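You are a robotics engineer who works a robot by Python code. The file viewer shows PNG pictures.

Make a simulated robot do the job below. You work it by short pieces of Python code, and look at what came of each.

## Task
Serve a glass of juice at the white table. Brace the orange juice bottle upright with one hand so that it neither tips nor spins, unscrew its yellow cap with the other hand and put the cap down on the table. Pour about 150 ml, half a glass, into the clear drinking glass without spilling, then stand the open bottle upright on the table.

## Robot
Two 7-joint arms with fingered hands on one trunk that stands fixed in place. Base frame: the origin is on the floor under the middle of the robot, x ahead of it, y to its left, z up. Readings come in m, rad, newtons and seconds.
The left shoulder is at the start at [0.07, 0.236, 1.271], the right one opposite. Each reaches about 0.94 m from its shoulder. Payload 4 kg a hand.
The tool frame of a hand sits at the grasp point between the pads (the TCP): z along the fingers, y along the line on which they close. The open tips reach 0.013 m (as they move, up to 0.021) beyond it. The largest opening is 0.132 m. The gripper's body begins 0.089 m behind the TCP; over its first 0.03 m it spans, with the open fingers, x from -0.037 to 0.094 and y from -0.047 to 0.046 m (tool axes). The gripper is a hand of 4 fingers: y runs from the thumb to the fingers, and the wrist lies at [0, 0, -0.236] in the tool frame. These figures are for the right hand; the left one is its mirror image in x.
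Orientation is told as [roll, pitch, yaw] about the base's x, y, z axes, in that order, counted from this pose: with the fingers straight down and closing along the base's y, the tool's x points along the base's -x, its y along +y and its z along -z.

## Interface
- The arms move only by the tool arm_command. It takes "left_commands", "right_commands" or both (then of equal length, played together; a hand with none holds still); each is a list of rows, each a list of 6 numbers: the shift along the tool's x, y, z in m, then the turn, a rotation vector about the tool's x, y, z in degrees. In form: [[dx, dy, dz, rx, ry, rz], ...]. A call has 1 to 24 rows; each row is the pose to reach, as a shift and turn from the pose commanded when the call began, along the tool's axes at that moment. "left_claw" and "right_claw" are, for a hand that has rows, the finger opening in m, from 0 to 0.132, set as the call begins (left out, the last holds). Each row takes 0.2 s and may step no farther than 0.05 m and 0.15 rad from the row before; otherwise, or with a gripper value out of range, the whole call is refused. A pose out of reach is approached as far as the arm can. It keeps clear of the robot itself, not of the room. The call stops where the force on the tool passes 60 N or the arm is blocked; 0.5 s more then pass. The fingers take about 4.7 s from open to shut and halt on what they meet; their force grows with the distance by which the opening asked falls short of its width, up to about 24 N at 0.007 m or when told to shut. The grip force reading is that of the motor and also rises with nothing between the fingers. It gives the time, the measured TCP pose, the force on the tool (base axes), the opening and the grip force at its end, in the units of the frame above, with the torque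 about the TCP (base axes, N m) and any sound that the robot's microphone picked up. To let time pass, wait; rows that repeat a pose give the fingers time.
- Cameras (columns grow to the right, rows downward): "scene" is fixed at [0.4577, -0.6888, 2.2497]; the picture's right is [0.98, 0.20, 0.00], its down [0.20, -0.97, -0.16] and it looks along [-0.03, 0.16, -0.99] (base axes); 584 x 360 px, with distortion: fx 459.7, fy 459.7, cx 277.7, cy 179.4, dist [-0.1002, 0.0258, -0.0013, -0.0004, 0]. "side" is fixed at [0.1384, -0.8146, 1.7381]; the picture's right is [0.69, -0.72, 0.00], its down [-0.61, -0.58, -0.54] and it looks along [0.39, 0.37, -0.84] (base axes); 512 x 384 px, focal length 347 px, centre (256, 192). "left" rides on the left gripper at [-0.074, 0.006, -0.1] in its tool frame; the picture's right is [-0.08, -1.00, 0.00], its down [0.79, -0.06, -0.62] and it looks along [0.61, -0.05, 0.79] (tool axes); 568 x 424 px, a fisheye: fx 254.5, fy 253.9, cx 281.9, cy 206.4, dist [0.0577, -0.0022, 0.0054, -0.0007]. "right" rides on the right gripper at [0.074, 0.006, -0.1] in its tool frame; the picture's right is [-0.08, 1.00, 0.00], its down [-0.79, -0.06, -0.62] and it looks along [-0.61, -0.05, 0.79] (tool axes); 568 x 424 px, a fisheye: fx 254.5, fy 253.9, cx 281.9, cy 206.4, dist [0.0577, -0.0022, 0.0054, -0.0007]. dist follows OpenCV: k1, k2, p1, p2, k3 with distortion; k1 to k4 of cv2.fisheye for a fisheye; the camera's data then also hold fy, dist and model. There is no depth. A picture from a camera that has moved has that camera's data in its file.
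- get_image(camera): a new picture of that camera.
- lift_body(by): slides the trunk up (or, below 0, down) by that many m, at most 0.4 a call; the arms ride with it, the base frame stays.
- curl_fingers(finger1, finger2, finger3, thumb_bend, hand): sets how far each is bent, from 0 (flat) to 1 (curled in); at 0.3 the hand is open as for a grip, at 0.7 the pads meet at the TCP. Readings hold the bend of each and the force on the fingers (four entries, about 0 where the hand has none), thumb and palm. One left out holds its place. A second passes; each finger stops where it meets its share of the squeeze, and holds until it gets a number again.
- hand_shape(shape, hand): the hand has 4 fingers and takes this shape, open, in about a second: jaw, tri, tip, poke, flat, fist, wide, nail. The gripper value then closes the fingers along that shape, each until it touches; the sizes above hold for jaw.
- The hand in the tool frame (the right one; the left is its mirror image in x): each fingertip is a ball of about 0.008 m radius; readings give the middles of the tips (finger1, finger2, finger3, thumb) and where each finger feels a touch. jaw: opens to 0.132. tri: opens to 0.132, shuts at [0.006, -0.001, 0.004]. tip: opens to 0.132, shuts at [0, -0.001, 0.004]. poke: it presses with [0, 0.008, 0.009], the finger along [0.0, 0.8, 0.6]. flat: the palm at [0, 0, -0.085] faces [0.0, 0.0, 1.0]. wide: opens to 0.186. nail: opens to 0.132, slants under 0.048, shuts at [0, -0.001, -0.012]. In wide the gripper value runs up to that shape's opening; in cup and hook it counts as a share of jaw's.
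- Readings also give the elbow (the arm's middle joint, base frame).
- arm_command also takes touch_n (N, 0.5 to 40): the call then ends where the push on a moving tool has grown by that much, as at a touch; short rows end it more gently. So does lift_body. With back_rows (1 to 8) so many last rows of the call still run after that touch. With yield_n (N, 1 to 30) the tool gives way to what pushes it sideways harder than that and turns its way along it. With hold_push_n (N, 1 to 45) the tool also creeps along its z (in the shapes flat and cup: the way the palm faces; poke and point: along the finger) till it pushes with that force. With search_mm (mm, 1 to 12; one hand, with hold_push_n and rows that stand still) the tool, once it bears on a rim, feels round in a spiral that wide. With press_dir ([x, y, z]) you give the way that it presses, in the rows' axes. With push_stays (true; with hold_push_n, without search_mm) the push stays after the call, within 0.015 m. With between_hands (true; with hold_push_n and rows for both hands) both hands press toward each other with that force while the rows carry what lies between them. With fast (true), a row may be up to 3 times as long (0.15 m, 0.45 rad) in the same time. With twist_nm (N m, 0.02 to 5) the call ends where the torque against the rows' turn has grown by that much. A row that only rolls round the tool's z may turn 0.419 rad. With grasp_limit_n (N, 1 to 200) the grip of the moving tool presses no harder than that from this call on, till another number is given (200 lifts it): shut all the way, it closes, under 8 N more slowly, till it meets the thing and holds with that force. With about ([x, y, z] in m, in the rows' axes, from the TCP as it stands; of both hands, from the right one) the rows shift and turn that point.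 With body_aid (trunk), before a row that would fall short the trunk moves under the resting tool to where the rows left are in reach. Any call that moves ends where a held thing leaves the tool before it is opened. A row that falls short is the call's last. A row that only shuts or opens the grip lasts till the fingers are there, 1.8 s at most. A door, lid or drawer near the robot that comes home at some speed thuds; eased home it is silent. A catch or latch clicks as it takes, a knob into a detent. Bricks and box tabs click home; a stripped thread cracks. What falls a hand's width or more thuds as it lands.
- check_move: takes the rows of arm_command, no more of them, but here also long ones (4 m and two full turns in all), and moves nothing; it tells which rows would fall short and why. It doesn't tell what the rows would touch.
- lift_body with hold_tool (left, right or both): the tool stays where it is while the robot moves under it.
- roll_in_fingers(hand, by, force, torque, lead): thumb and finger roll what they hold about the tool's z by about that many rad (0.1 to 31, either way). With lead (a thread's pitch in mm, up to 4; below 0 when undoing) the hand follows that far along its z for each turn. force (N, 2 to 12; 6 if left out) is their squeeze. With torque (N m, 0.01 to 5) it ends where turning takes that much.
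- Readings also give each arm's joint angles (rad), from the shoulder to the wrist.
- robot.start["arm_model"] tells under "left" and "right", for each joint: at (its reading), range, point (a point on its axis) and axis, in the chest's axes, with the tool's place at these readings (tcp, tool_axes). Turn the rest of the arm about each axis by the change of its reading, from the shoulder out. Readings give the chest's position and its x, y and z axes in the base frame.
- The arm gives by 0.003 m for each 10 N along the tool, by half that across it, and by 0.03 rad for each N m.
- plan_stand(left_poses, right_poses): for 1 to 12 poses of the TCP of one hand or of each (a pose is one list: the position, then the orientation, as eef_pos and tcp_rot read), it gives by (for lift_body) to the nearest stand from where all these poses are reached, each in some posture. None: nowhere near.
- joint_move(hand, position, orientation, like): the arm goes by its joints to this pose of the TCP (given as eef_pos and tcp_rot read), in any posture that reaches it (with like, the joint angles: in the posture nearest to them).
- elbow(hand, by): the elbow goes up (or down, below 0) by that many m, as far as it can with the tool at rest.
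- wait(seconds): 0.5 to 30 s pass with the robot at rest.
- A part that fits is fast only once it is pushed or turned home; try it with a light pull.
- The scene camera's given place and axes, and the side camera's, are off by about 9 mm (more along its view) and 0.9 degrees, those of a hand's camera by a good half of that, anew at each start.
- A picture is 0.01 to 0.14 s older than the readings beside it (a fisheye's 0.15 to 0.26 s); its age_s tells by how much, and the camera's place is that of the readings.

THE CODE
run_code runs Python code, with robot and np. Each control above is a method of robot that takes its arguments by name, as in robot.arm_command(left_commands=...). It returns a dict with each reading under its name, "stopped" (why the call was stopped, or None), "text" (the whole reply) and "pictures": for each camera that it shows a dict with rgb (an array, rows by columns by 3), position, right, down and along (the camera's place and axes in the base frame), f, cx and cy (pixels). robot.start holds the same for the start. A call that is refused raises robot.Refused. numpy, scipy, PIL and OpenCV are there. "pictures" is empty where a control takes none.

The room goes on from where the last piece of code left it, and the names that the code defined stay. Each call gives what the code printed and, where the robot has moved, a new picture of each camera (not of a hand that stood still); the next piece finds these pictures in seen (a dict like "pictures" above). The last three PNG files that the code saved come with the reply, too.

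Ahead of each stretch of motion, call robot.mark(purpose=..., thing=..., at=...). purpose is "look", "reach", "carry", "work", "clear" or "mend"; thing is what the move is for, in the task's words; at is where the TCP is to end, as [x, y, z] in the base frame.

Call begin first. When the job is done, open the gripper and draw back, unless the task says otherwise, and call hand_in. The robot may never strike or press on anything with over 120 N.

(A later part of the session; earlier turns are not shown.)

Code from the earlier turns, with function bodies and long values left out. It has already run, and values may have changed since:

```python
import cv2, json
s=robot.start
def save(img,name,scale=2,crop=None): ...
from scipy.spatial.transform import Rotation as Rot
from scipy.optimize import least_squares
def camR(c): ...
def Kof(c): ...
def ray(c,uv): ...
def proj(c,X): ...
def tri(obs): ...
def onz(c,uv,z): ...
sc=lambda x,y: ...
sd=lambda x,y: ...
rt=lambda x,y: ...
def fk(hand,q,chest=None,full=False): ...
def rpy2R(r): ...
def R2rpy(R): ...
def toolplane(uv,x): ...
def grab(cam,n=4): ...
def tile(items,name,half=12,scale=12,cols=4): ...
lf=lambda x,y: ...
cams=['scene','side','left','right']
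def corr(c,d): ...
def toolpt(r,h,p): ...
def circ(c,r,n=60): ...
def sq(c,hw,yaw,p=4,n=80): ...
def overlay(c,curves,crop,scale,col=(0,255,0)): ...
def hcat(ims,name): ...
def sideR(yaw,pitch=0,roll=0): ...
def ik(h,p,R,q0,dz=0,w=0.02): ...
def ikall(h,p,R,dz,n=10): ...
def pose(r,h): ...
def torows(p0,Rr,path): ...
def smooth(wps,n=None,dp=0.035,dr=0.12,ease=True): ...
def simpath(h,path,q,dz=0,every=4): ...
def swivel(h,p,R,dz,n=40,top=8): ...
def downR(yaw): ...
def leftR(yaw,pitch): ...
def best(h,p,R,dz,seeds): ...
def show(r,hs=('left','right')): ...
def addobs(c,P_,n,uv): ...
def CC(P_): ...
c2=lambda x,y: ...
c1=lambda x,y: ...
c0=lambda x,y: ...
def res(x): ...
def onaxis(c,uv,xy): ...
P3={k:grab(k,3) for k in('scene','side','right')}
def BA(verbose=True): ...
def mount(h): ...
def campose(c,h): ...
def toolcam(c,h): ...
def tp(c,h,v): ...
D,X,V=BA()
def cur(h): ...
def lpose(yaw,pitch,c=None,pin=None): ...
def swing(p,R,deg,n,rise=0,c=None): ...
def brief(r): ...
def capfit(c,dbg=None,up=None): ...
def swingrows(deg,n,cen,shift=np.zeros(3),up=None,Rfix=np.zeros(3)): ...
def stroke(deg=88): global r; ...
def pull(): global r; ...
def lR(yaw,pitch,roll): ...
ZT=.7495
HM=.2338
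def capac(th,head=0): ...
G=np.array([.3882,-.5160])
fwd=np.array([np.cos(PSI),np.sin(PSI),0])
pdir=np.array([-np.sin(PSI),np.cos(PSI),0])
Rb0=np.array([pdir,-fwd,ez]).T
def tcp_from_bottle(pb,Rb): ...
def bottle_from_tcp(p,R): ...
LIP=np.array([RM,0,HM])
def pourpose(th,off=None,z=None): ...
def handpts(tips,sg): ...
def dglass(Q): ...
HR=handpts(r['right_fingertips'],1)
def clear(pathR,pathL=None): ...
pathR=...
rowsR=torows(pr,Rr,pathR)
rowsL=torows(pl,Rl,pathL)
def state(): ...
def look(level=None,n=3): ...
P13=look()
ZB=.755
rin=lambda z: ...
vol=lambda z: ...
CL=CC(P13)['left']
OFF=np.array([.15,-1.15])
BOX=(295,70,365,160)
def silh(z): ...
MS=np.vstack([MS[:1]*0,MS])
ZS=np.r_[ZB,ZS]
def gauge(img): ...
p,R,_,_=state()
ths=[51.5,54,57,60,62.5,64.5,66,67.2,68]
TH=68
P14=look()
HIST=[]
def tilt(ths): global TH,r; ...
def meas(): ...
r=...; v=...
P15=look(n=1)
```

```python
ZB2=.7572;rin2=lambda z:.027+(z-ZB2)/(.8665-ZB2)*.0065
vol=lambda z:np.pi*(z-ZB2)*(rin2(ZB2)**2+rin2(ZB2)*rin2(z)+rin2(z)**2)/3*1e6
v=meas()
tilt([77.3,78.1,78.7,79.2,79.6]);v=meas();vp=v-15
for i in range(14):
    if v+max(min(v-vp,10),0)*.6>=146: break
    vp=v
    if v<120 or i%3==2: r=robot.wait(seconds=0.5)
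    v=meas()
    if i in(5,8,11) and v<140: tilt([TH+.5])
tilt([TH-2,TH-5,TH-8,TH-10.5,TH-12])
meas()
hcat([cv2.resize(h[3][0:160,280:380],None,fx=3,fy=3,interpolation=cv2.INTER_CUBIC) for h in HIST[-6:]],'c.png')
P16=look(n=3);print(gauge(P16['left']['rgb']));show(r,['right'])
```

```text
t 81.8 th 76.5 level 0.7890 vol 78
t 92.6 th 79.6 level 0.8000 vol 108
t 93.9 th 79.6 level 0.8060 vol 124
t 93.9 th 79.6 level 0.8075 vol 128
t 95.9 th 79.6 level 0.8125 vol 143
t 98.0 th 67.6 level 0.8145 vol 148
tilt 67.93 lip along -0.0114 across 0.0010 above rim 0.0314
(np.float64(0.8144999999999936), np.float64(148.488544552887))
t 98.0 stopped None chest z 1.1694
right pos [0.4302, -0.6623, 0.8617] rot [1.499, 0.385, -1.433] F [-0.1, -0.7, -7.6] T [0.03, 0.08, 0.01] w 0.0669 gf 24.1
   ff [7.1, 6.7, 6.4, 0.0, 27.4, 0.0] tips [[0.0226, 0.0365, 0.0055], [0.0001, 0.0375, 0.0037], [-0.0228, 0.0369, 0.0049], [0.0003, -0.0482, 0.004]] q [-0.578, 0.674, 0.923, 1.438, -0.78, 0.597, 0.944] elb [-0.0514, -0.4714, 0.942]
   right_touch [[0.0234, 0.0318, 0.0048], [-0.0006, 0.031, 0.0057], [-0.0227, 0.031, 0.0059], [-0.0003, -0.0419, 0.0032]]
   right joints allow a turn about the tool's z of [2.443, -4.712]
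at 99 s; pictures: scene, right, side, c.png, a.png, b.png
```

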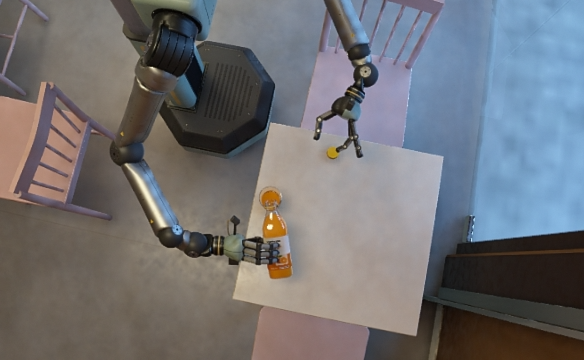

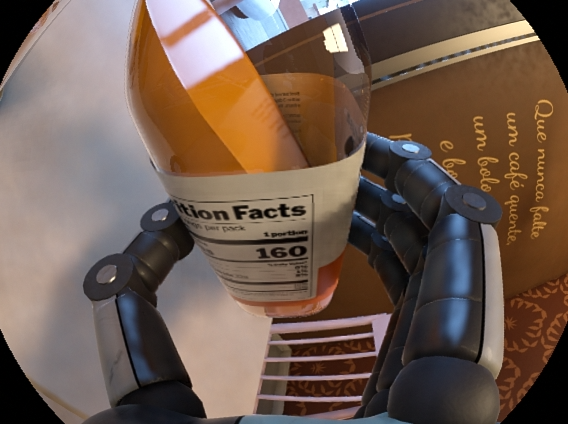

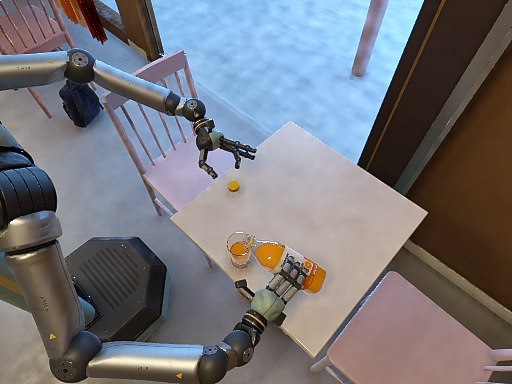

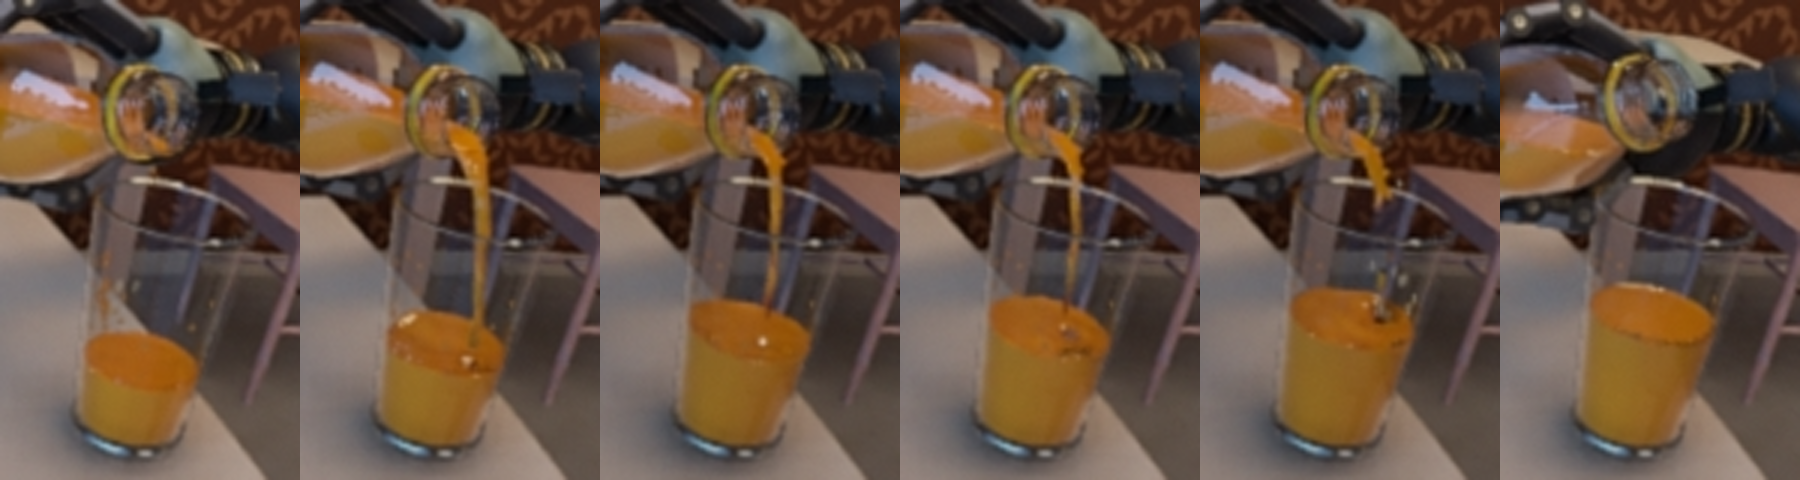

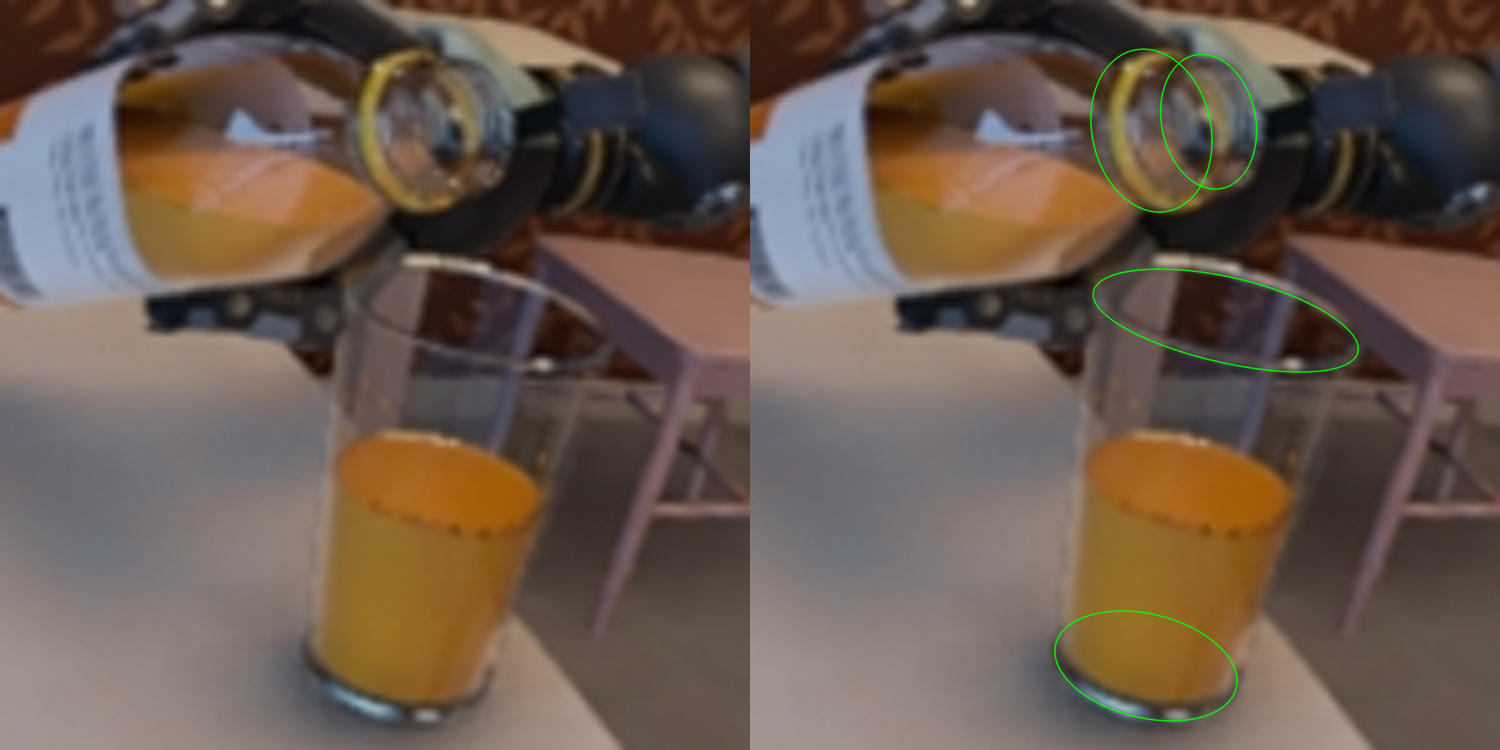

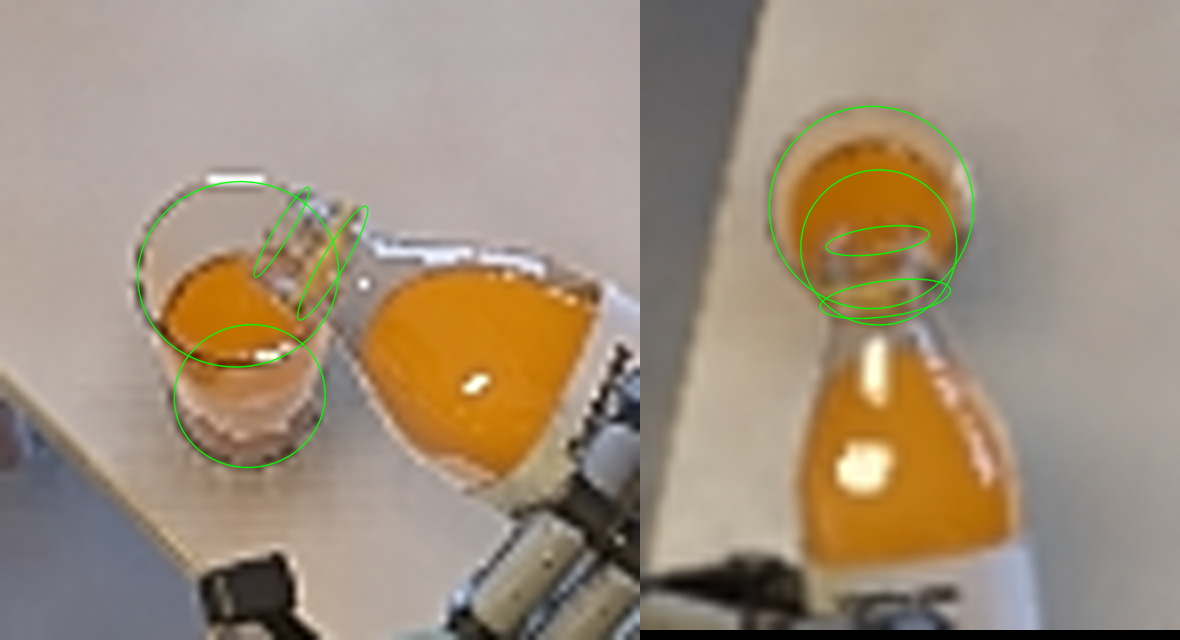

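```python
gL=grab('left',6);c=corr(gL,D['left'])
u=proj(c,np.r_[G,.84])[0].astype(int);cr=(max(u[0]-90,0),max(u[1]-80,0));f5=lambda x,y:(cr[0]+(x+.5)/5-.5,cr[1]+(y+.5)/5-.5)
a=gL['rgb'].astype(np.float32);m=a[...,0]-a[...,2]
sub=cv2.resize(m[85:155,298:356],None,fx=10,fy=10,interpolation=cv2.INTER_CUBIC)
for thr in(55,65,75):
    cs=max(cv2.findContours((sub>thr).astype(np.uint8),cv2.RETR_EXTERNAL,cv2.CHAIN_APPROX_NONE)[0],key=len)[::15,0]
    E_=(cs+.5)/10-.5+[298,85]
    def f(x):
        uv=np.vstack([proj(c,circ([*G,x[0]],x[1],120)),proj(c,circ([*G,x[2]],x[3],120))])+[x[4],OFF[1]]
        h=cv2.convexHull(uv.astype(np.float32));return [cv2.pointPolygonTest(h,(float(e[0]),float(e[1])),True) for e in E_]
    o=least_squares(lambda y:f(np.array([.757,.027,.814,.03,0])+(y-1)*np.array([.01,.01,.01,.01,5])),np.ones(5),diff_step=1e-3,loss='soft_l1',f_scale=.3);x=np.array([.757,.027,.814,.03,0])+(o.x-1)*np.array([.01,.01,.01,.01,5])
    print(thr,x,'vol',np.pi*(x[2]-x[0])*(x[1]**2+x[1]*x[3]+x[3]**2)/3*1e6,np.std(o.fun))
c_=dict(c);c_['cx']=c['cx']+x[4];c_['cy']=c['cy']+OFF[1]
hcat([overlay(c_,[],(295,50,370,160),9),overlay(c_,[circ([*G,x[0]],x[1]),circ([*G,x[2]],x[3]),circ([*G,.8663],.0345)],(295,50,370,160),9)],'a.png')
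gR=grab('right',3)
hcat([overlay(P14['right'],[],(110,0,390,330),3),overlay(gR,[],(110,0,390,330),3)],'b.png')
```

```text
55 [0.7561 0.0255 0.8156 0.0295 0.632 ] vol 141.70028101733917 0.24652949085429315
65 [0.7557 0.0244 0.8155 0.0289 0.6282] vol 133.4859780320086 0.2330344950601193
75 [0.7554 0.0232 0.8153 0.0283 0.6311] vol 125.08623833888463 0.2697131876469356
at 99 s; pictures: a.png, b.png
```

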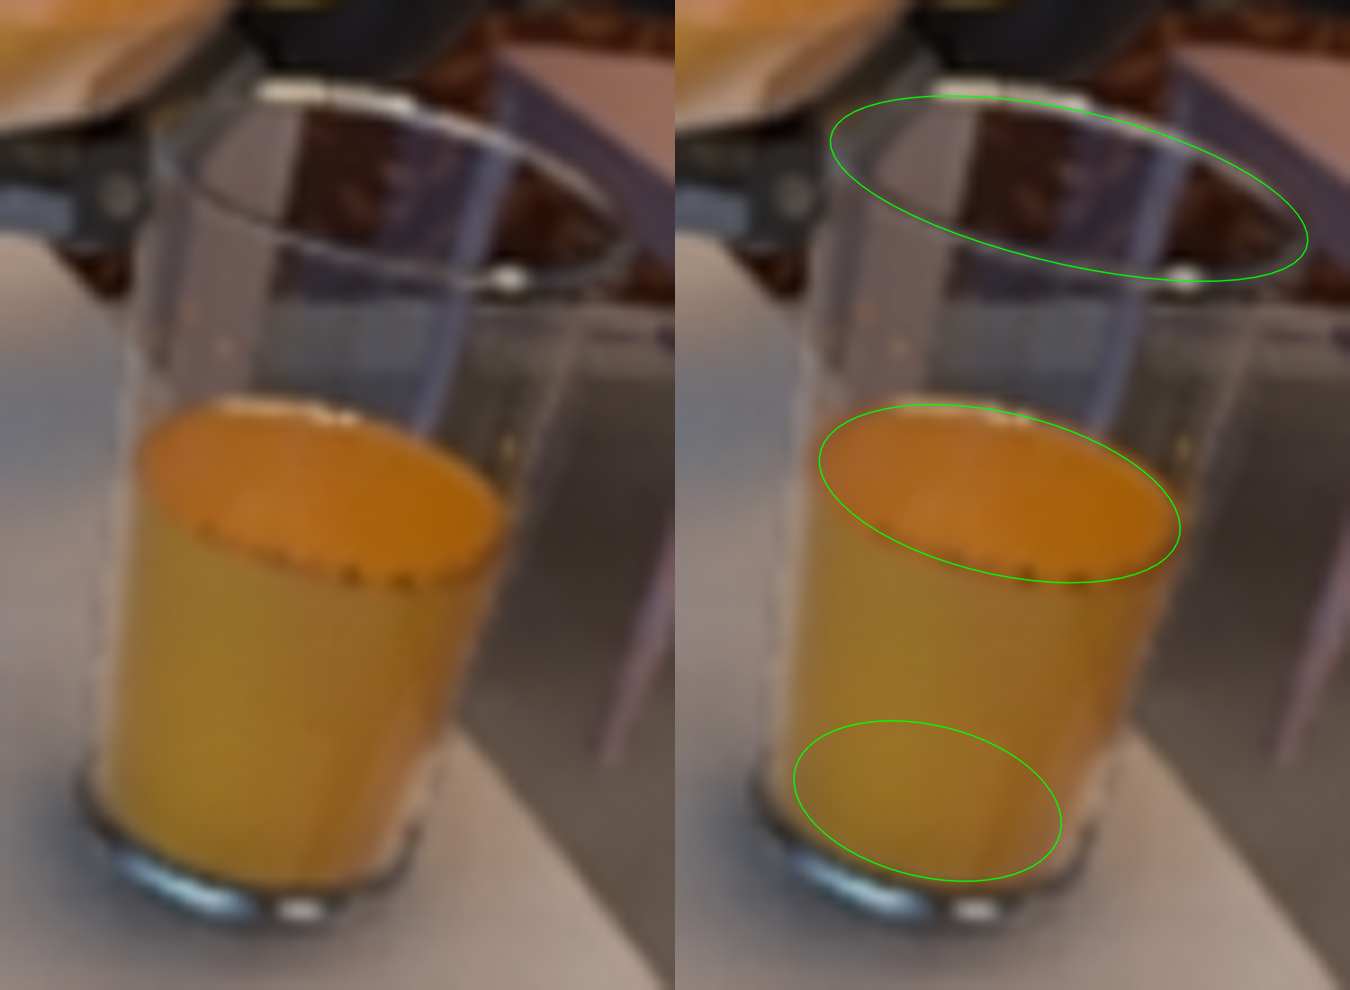

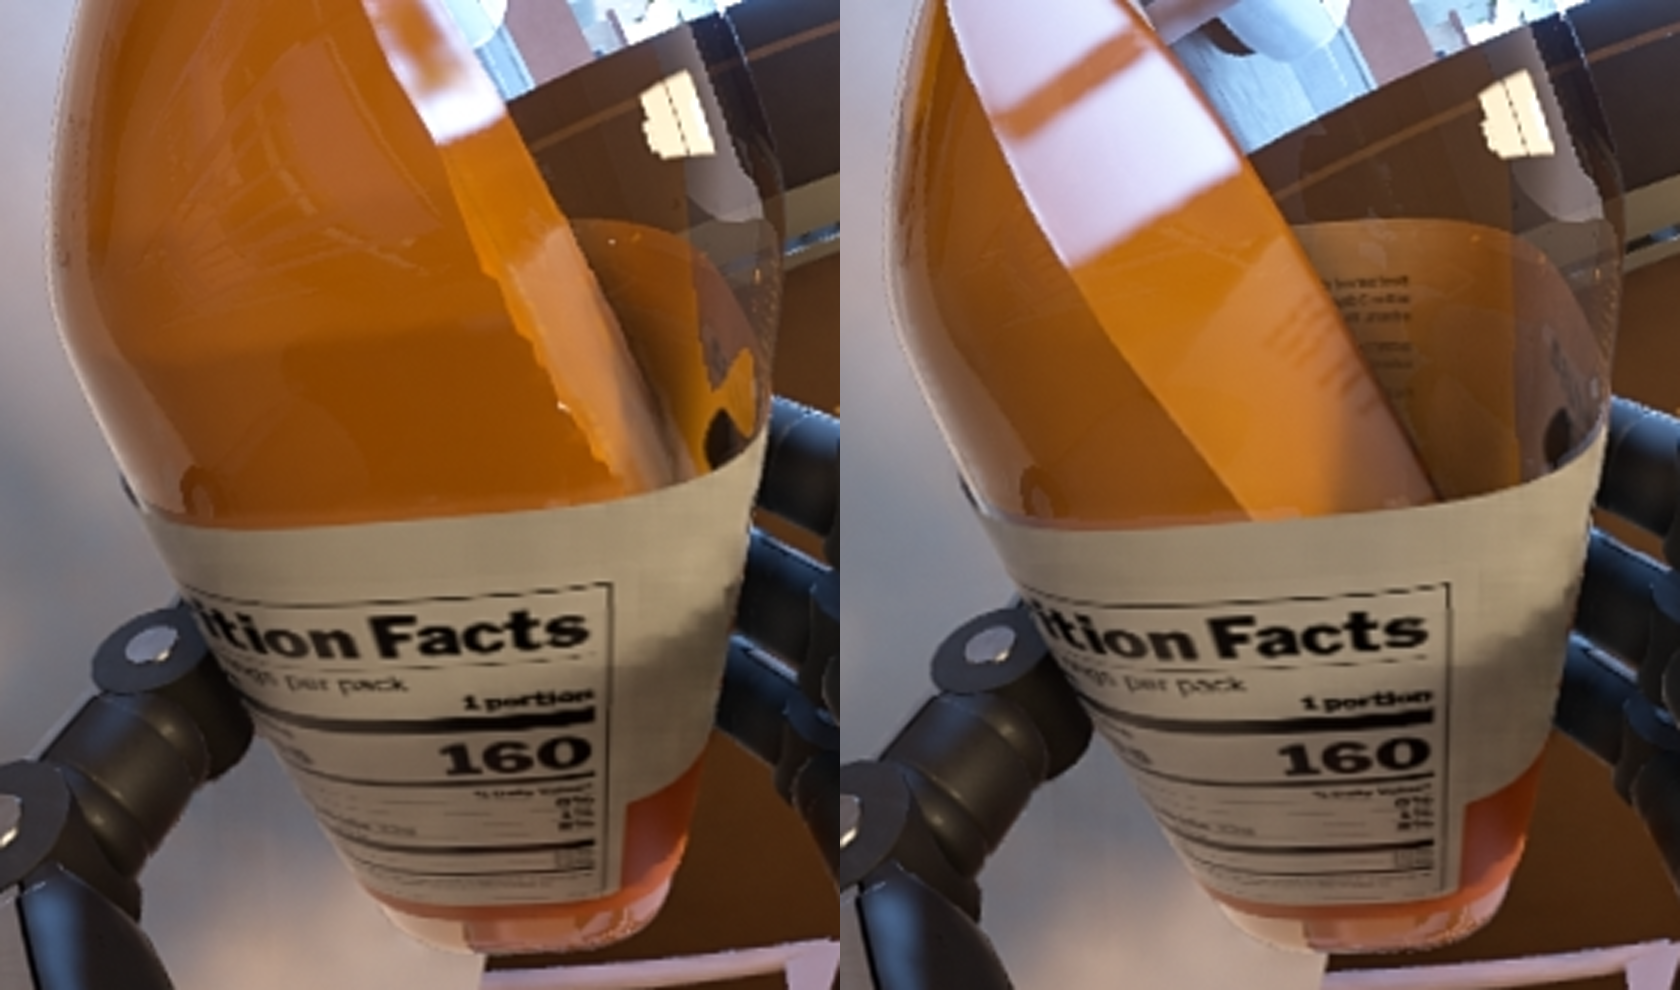

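```python
p,R,_,_=state()
Qz=lambda d:Rot.from_euler('z',d,degrees=True).as_matrix()
B2=np.array([.548,-.752]);pS,RS=tcp_from_bottle(np.r_[B2,ZT],Qz(-14)@Rb0)
robot.mark(purpose='carry',thing='open orange juice bottle',at=[float(v) for v in pS])
path=smooth([(p,R),(p+[.008,-.008,.008],pourpose(55)[1]),(np.array([.48,-.705,.885]),Qz(-6)@pourpose(28)[1]),(pS+[-.006,.005,.035],Qz(-13)@pourpose(3)[1]),(pS+[0,0,.011],RS)],n=18)
clear(path[::2]+path[-1:]);rows=torows(p,R,path);ck=robot.check_move(right_commands=rows+torows(p,R,[(pS-[0,0,.005],RS)]))['text'];print(ck)
if 'every row' in ck:
    r=robot.arm_command(right_commands=rows);show(r,['right'])
gR=grab('right',3)
hcat([overlay(P3['right'],[],(110,0,390,330),3),overlay(gR,[],(110,0,390,330),3)],'a.png')
```

```text
tilt 67.93 lip along -0.0114 across 0.0010 above rim 0.0314
 0 tcp [ 0.431 -0.663  0.863] tilt 66.4 bottle-glass 0.017 bottle-table 0.043 hand-glass 0.069 hand-table 0.054
 1 tcp [ 0.436 -0.668  0.868] tilt 58.7 bottle-glass 0.035 bottle-table 0.041 hand-glass 0.082 hand-table 0.064
 2 tcp [ 0.444 -0.675  0.874] tilt 50.0 bottle-glass 0.057 bottle-table 0.040 hand-glass 0.085 hand-table 0.075
 3 tcp [ 0.456 -0.686  0.88 ] tilt 41.3 bottle-glass 0.081 bottle-table 0.040 hand-glass 0.089 hand-table 0.088
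 4 tcp [ 0.471 -0.698  0.884] tilt 32.7 bottle-glass 0.108 bottle-table 0.040 hand-glass 0.097 hand-table 0.096
 5 tcp [ 0.488 -0.712  0.885] tilt 24.2 bottle-glass 0.134 bottle-table 0.039 hand-glass 0.109 hand-table 0.095
 6 tcp [ 0.507 -0.729  0.883] tilt 15.7 bottle-glass 0.164 bottle-table 0.037 hand-glass 0.129 hand-table 0.092
 7 tcp [ 0.527 -0.746  0.878] tilt 7.2 bottle-glass 0.191 bottle-table 0.035 hand-glass 0.150 hand-table 0.087
 8 tcp [ 0.538 -0.755  0.86 ] tilt 0.9 bottle-glass 0.205 bottle-table 0.020 hand-glass 0.163 hand-table 0.069
 9 tcp [ 0.54  -0.757  0.85 ] tilt nan bottle-glass 0.208 bottle-table 0.011 hand-glass 0.165 hand-table 0.060
every row is in reach
right fingertips at the last pose, as now bent (base frame): [[0.551, -0.793, 0.856], [0.547, -0.793, 0.834], [0.543, -0.794, 0.811], [0.539, -0.709, 0.834]]
t 103.9 stopped None chest z 1.1693
right pos [0.5384, -0.7578, 0.8493] rot [-0.025, 1.39, -3.076] F [0.3, -0.2, -7.4] T [-0.05, 0.1, -0.03] w 0.0671 gf 24.3
   ff [8.3, 8.2, 7.7, 0.1, 24.0, 0.0] tips [[0.0226, 0.0365, 0.0055], [0.0001, 0.0375, 0.0037], [-0.0228, 0.0369, 0.0049], [0.0, -0.0478, 0.004]] q [0.021, 0.955, 0.634, 0.777, -0.988, 0.457, 1.885] elb [0.0995, -0.5315, 0.9852]
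   right_touch [[0.0229, 0.0315, 0.0044], [0.0005, 0.0318, 0.0047], [-0.0221, 0.0307, 0.0052], [-0.0001, -0.0403, 0.004]]
   right joints allow a turn about the tool's z of [1.745, -6.283]
at 104 s; pictures: scene, right, side, a.png
```

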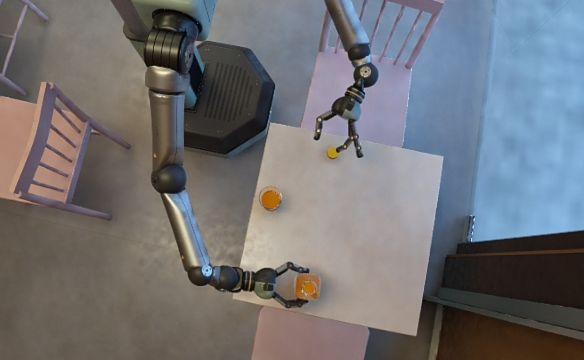

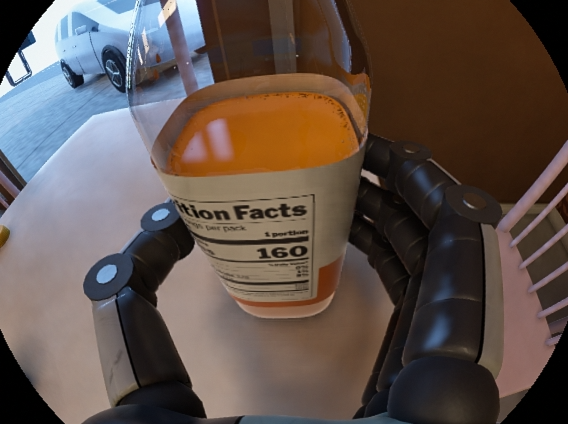

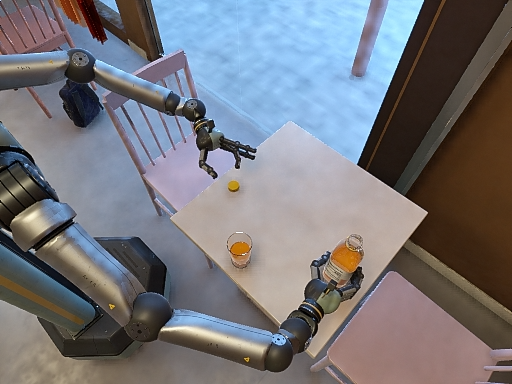

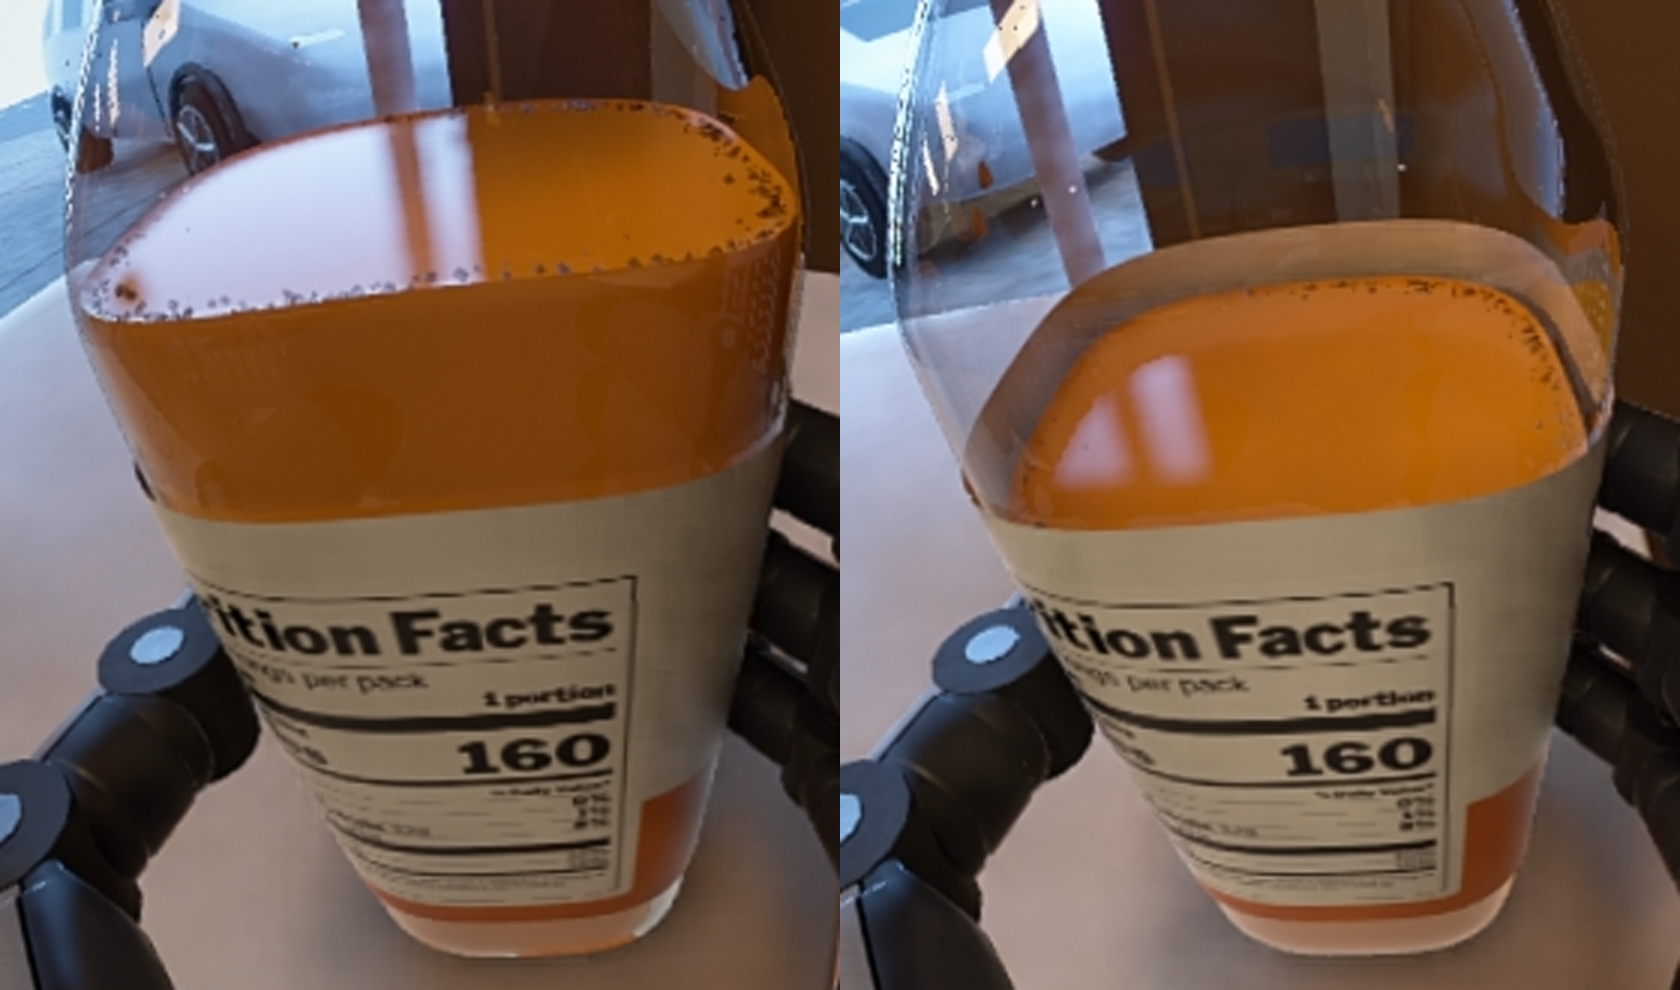

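```python
p,R=cur('right')
r=robot.arm_command(right_commands=torows(p,R,[(p-[0,0,z],R) for z in(.004,.007,.009,.0105,.012,.013,.014,.015,.016,.017)]),touch_n=7);show(r,['right'])
if r['stopped'] and r['right_ft_force'][2]>-5:
    p,R=cur('right');pl,Rl=cur('left');f_=R[:,2]*[1,1,0];f_/=np.linalg.norm(f_)
    pE=p-f_*.13+[0,0,.07]
    robot.mark(purpose='clear',thing='open orange juice bottle',at=[float(v) for v in pE])
    r=robot.arm_command(right_commands=[[0]*6],right_claw=0.105);show(r,['right'])
    pathR=smooth([(p,R),(p-f_*.06+[0,0,.012],R),(pE,R)],n=9)
    pathL=smooth([(pl,Rl),(pl+[-.02,.08,.07],Rl)],n=9)
    print('hand-glass',min((dglass(handpts(s['right_fingertips'],1)[:,:3]@b.T+a)-HR[:,3]).min() for a,b in pathR))
    rowsR=torows(p,R,pathR);rowsL=torows(pl,Rl,pathL);ck=robot.check_move(right_commands=rowsR,left_commands=rowsL)['text'];print(ck)
    if 'every row' in ck and r['right_grip_width']>.095:
        r=robot.arm_command(right_commands=rowsR,left_commands=rowsL,right_claw=.132,left_claw=.132);show(r)
PE={k:grab(k,4) for k in cams}
save(PE['side']['rgb'],'a.png',4,(160,110,440,370))
save(PE['scene']['rgb'],'b.png',4,(210,110,470,350))
save(PE['left']['rgb'],'c.png',4,(180,0,420,330))
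```

```text
t 106.0 stopped stopped in row 8 (right hand): the force on the tool changed by as much as was asked; the commanded pose now lies on the row's line, as far along as the tool got chest z 1.1684
right pos [0.5392, -0.7567, 0.8392] rot [-0.034, 1.388, -3.088] F [1.6, 1.2, -2.5] T [0.06, 0.03, -0.02] w 0.0671 gf 23.6
   ff [8.1, 7.9, 7.5, 0.0, 23.8, 0.1] tips [[0.0226, 0.0365, 0.0055], [0.0001, 0.0375, 0.0037], [-0.0228, 0.0369, 0.0049], [0.0, -0.0478, 0.004]] q [0.049, 0.962, 0.585, 0.723, -0.977, 0.492, 1.864] elb [0.105, -0.5287, 0.9852]
   right_touch [[0.0232, 0.0317, 0.0056], [0.0005, 0.0317, 0.0055], [-0.0234, 0.0316, 0.0061], [-0.0006, -0.0408, 0.0043]]
   right joints allow a turn about the tool's z of [1.745, -6.283]
   stopped in row 8 (right hand) the force on the tool changed by as much as was asked; the commanded pose now lies on the row's line, as far along as the tool got
t 108.3 stopped None chest z 1.1684
right pos [0.539, -0.757, 0.8392] rot [-0.027, 1.391, -3.081] F [-0.5, 1.1, -0.1] T [0.0, -0.01, -0.02] w 0.1055 gf 0.0
   ff [0.0, 0.0, 0.0, 0.0, 0.0, 0.1] tips [[0.0233, 0.06, 0.0043], [-0.0005, 0.0592, 0.005], [-0.0229, 0.0598, 0.006], [0.0001, -0.0618, 0.0032]] q [0.052, 0.963, 0.578, 0.716, -0.976, 0.499, 1.861] elb [0.1078, -0.5299, 0.9841]
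   left_mean force [0.05, -0.15, -0.22]
   right_mean force [0.35, 0.13, -0.52]
   right joints allow a turn about the tool's z of [1.745, -6.283]
hand-glass 0.1350551999799978
every row is in reach
left fingertips at the last pose, as now bent (base frame): [[0.608, -0.261, 0.977], [0.543, -0.252, 0.951], [0.611, -0.252, 0.932], [0.471, -0.226, 0.952]]
right fingertips at the last pose, as now bent (base frame): [[0.423, -0.827, 0.93], [0.419, -0.828, 0.908], [0.416, -0.828, 0.885], [0.408, -0.706, 0.909]]
t 111.3 stopped None chest z 1.1694
left pos [0.5096, -0.2349, 0.9522] rot [-0.021, -1.356, -1.867] F [0.0, -0.3, -0.1] T [-0.01, 0.01, -0.01] w 0.1323 gf 0.1
   ff [0.1, 0.0, 0.0, 0.0, 0.1, 0.1] tips [[-0.0229, 0.1016, -0.0115], [-0.0001, 0.0741, 0.0051], [0.0229, 0.1022, -0.011], [0.0002, -0.0753, 0.0038]] q [1.641, 0.105, -2.281, 1.307, 0.581, 0.653, -3.002] elb [0.4179, 0.2496, 1.1728]
right pos [0.409, -0.7688, 0.9087] rot [-0.03, 1.39, -3.083] F [0.9, 0.0, 0.1] T [0.01, -0.01, -0.03] w 0.1318 gf 0.0
   ff [0.1, 0.1, 0.0, 0.1, 0.0, 0.1] tips [[0.0226, 0.0741, 0.0054], [-0.0002, 0.0746, 0.0048], [-0.0225, 0.0738, 0.0054], [0.0, -0.0754, 0.0038]] q [-0.4, 0.873, 1.162, 1.068, -1.201, 0.431, 1.957] elb [0.0047, -0.519, 0.9784]
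   left joints allow a turn about the tool's z of [0.175, -6.283]
   right joints allow a turn about the tool's z of [1.222, -5.76]
at 111 s; pictures: scene, right, left, side, a.png, b.png, c.png
```

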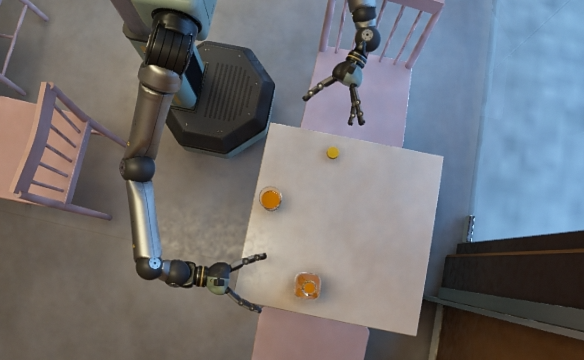

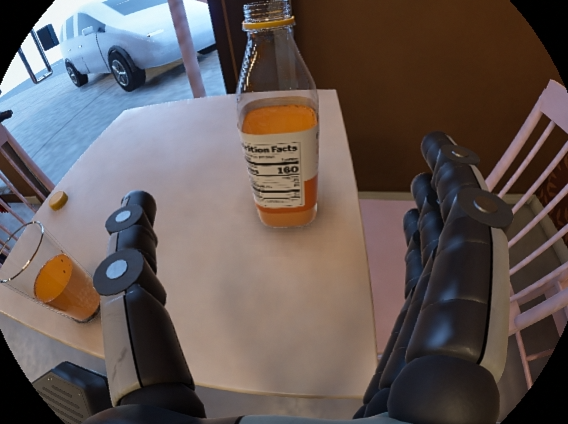

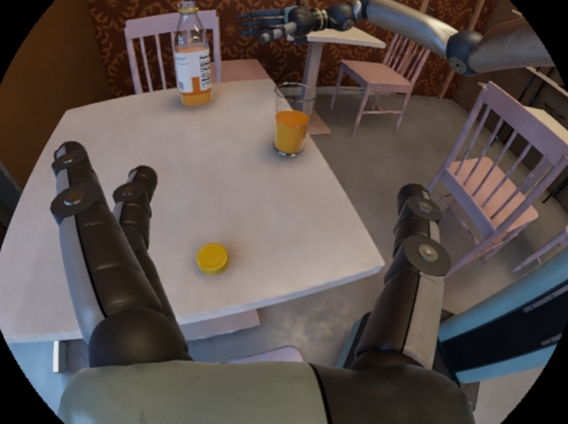

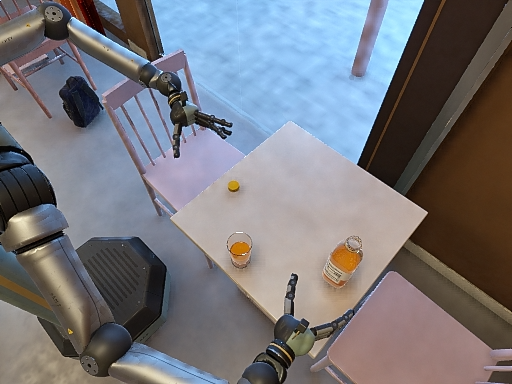

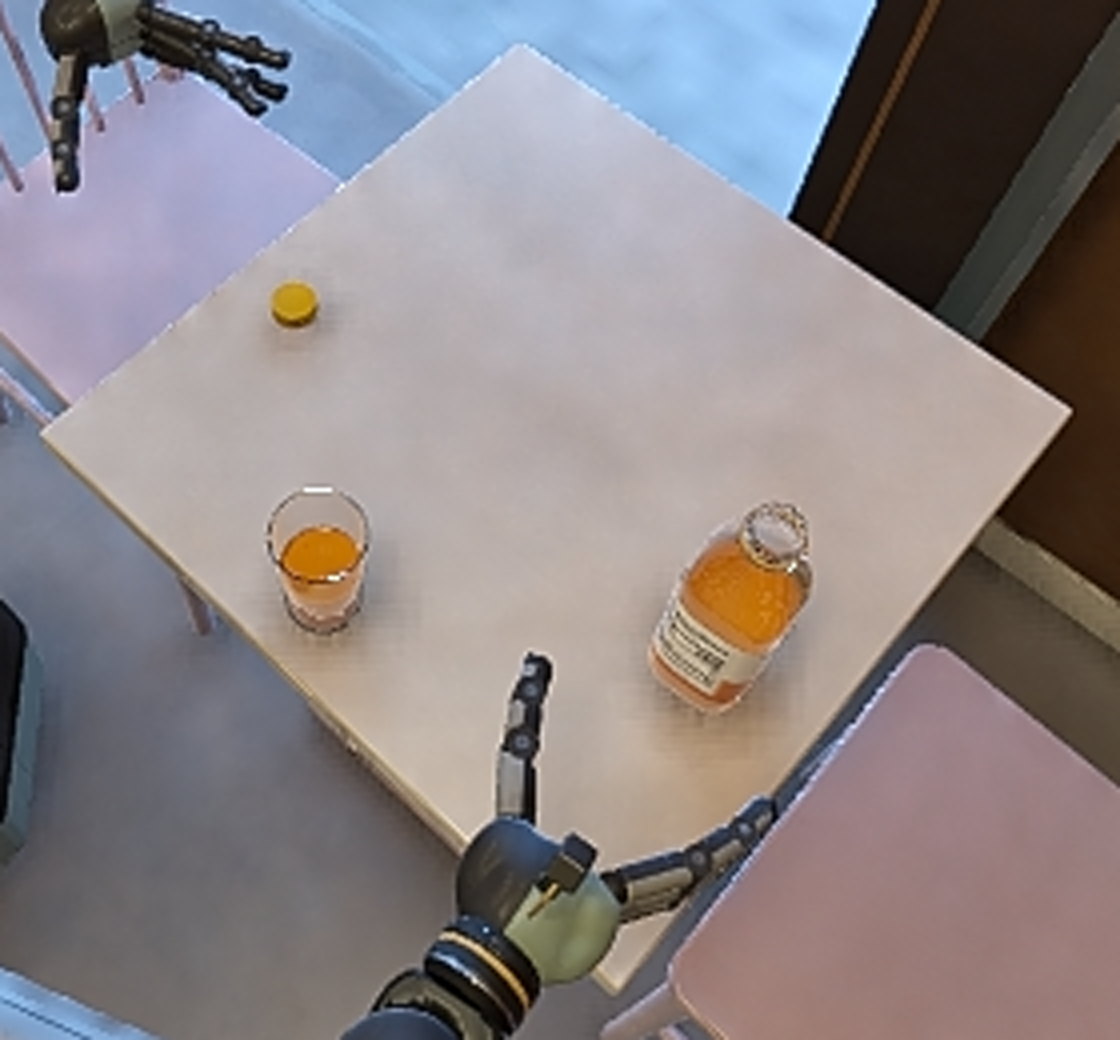

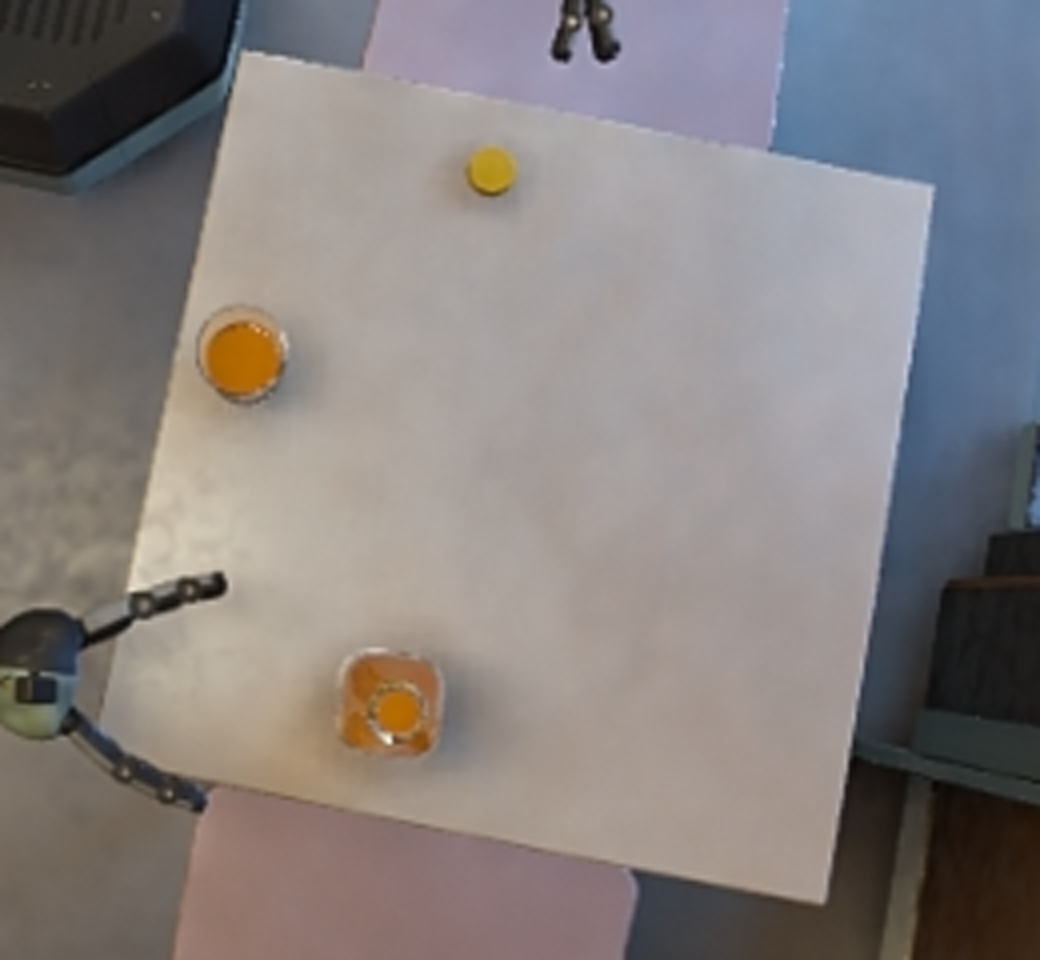

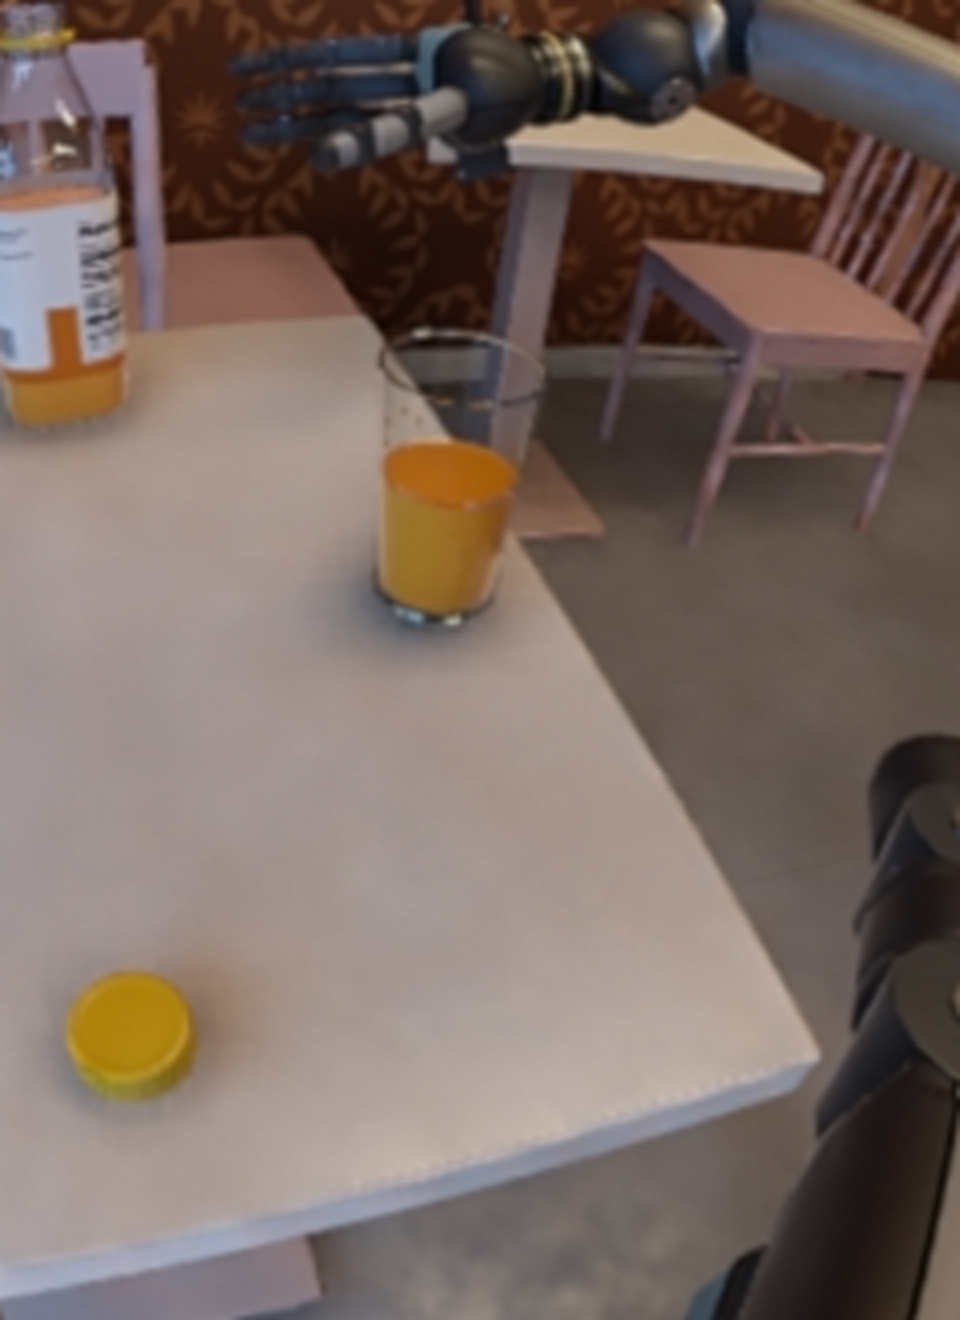

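Request:
hand_in()

```text
Handed in.
```

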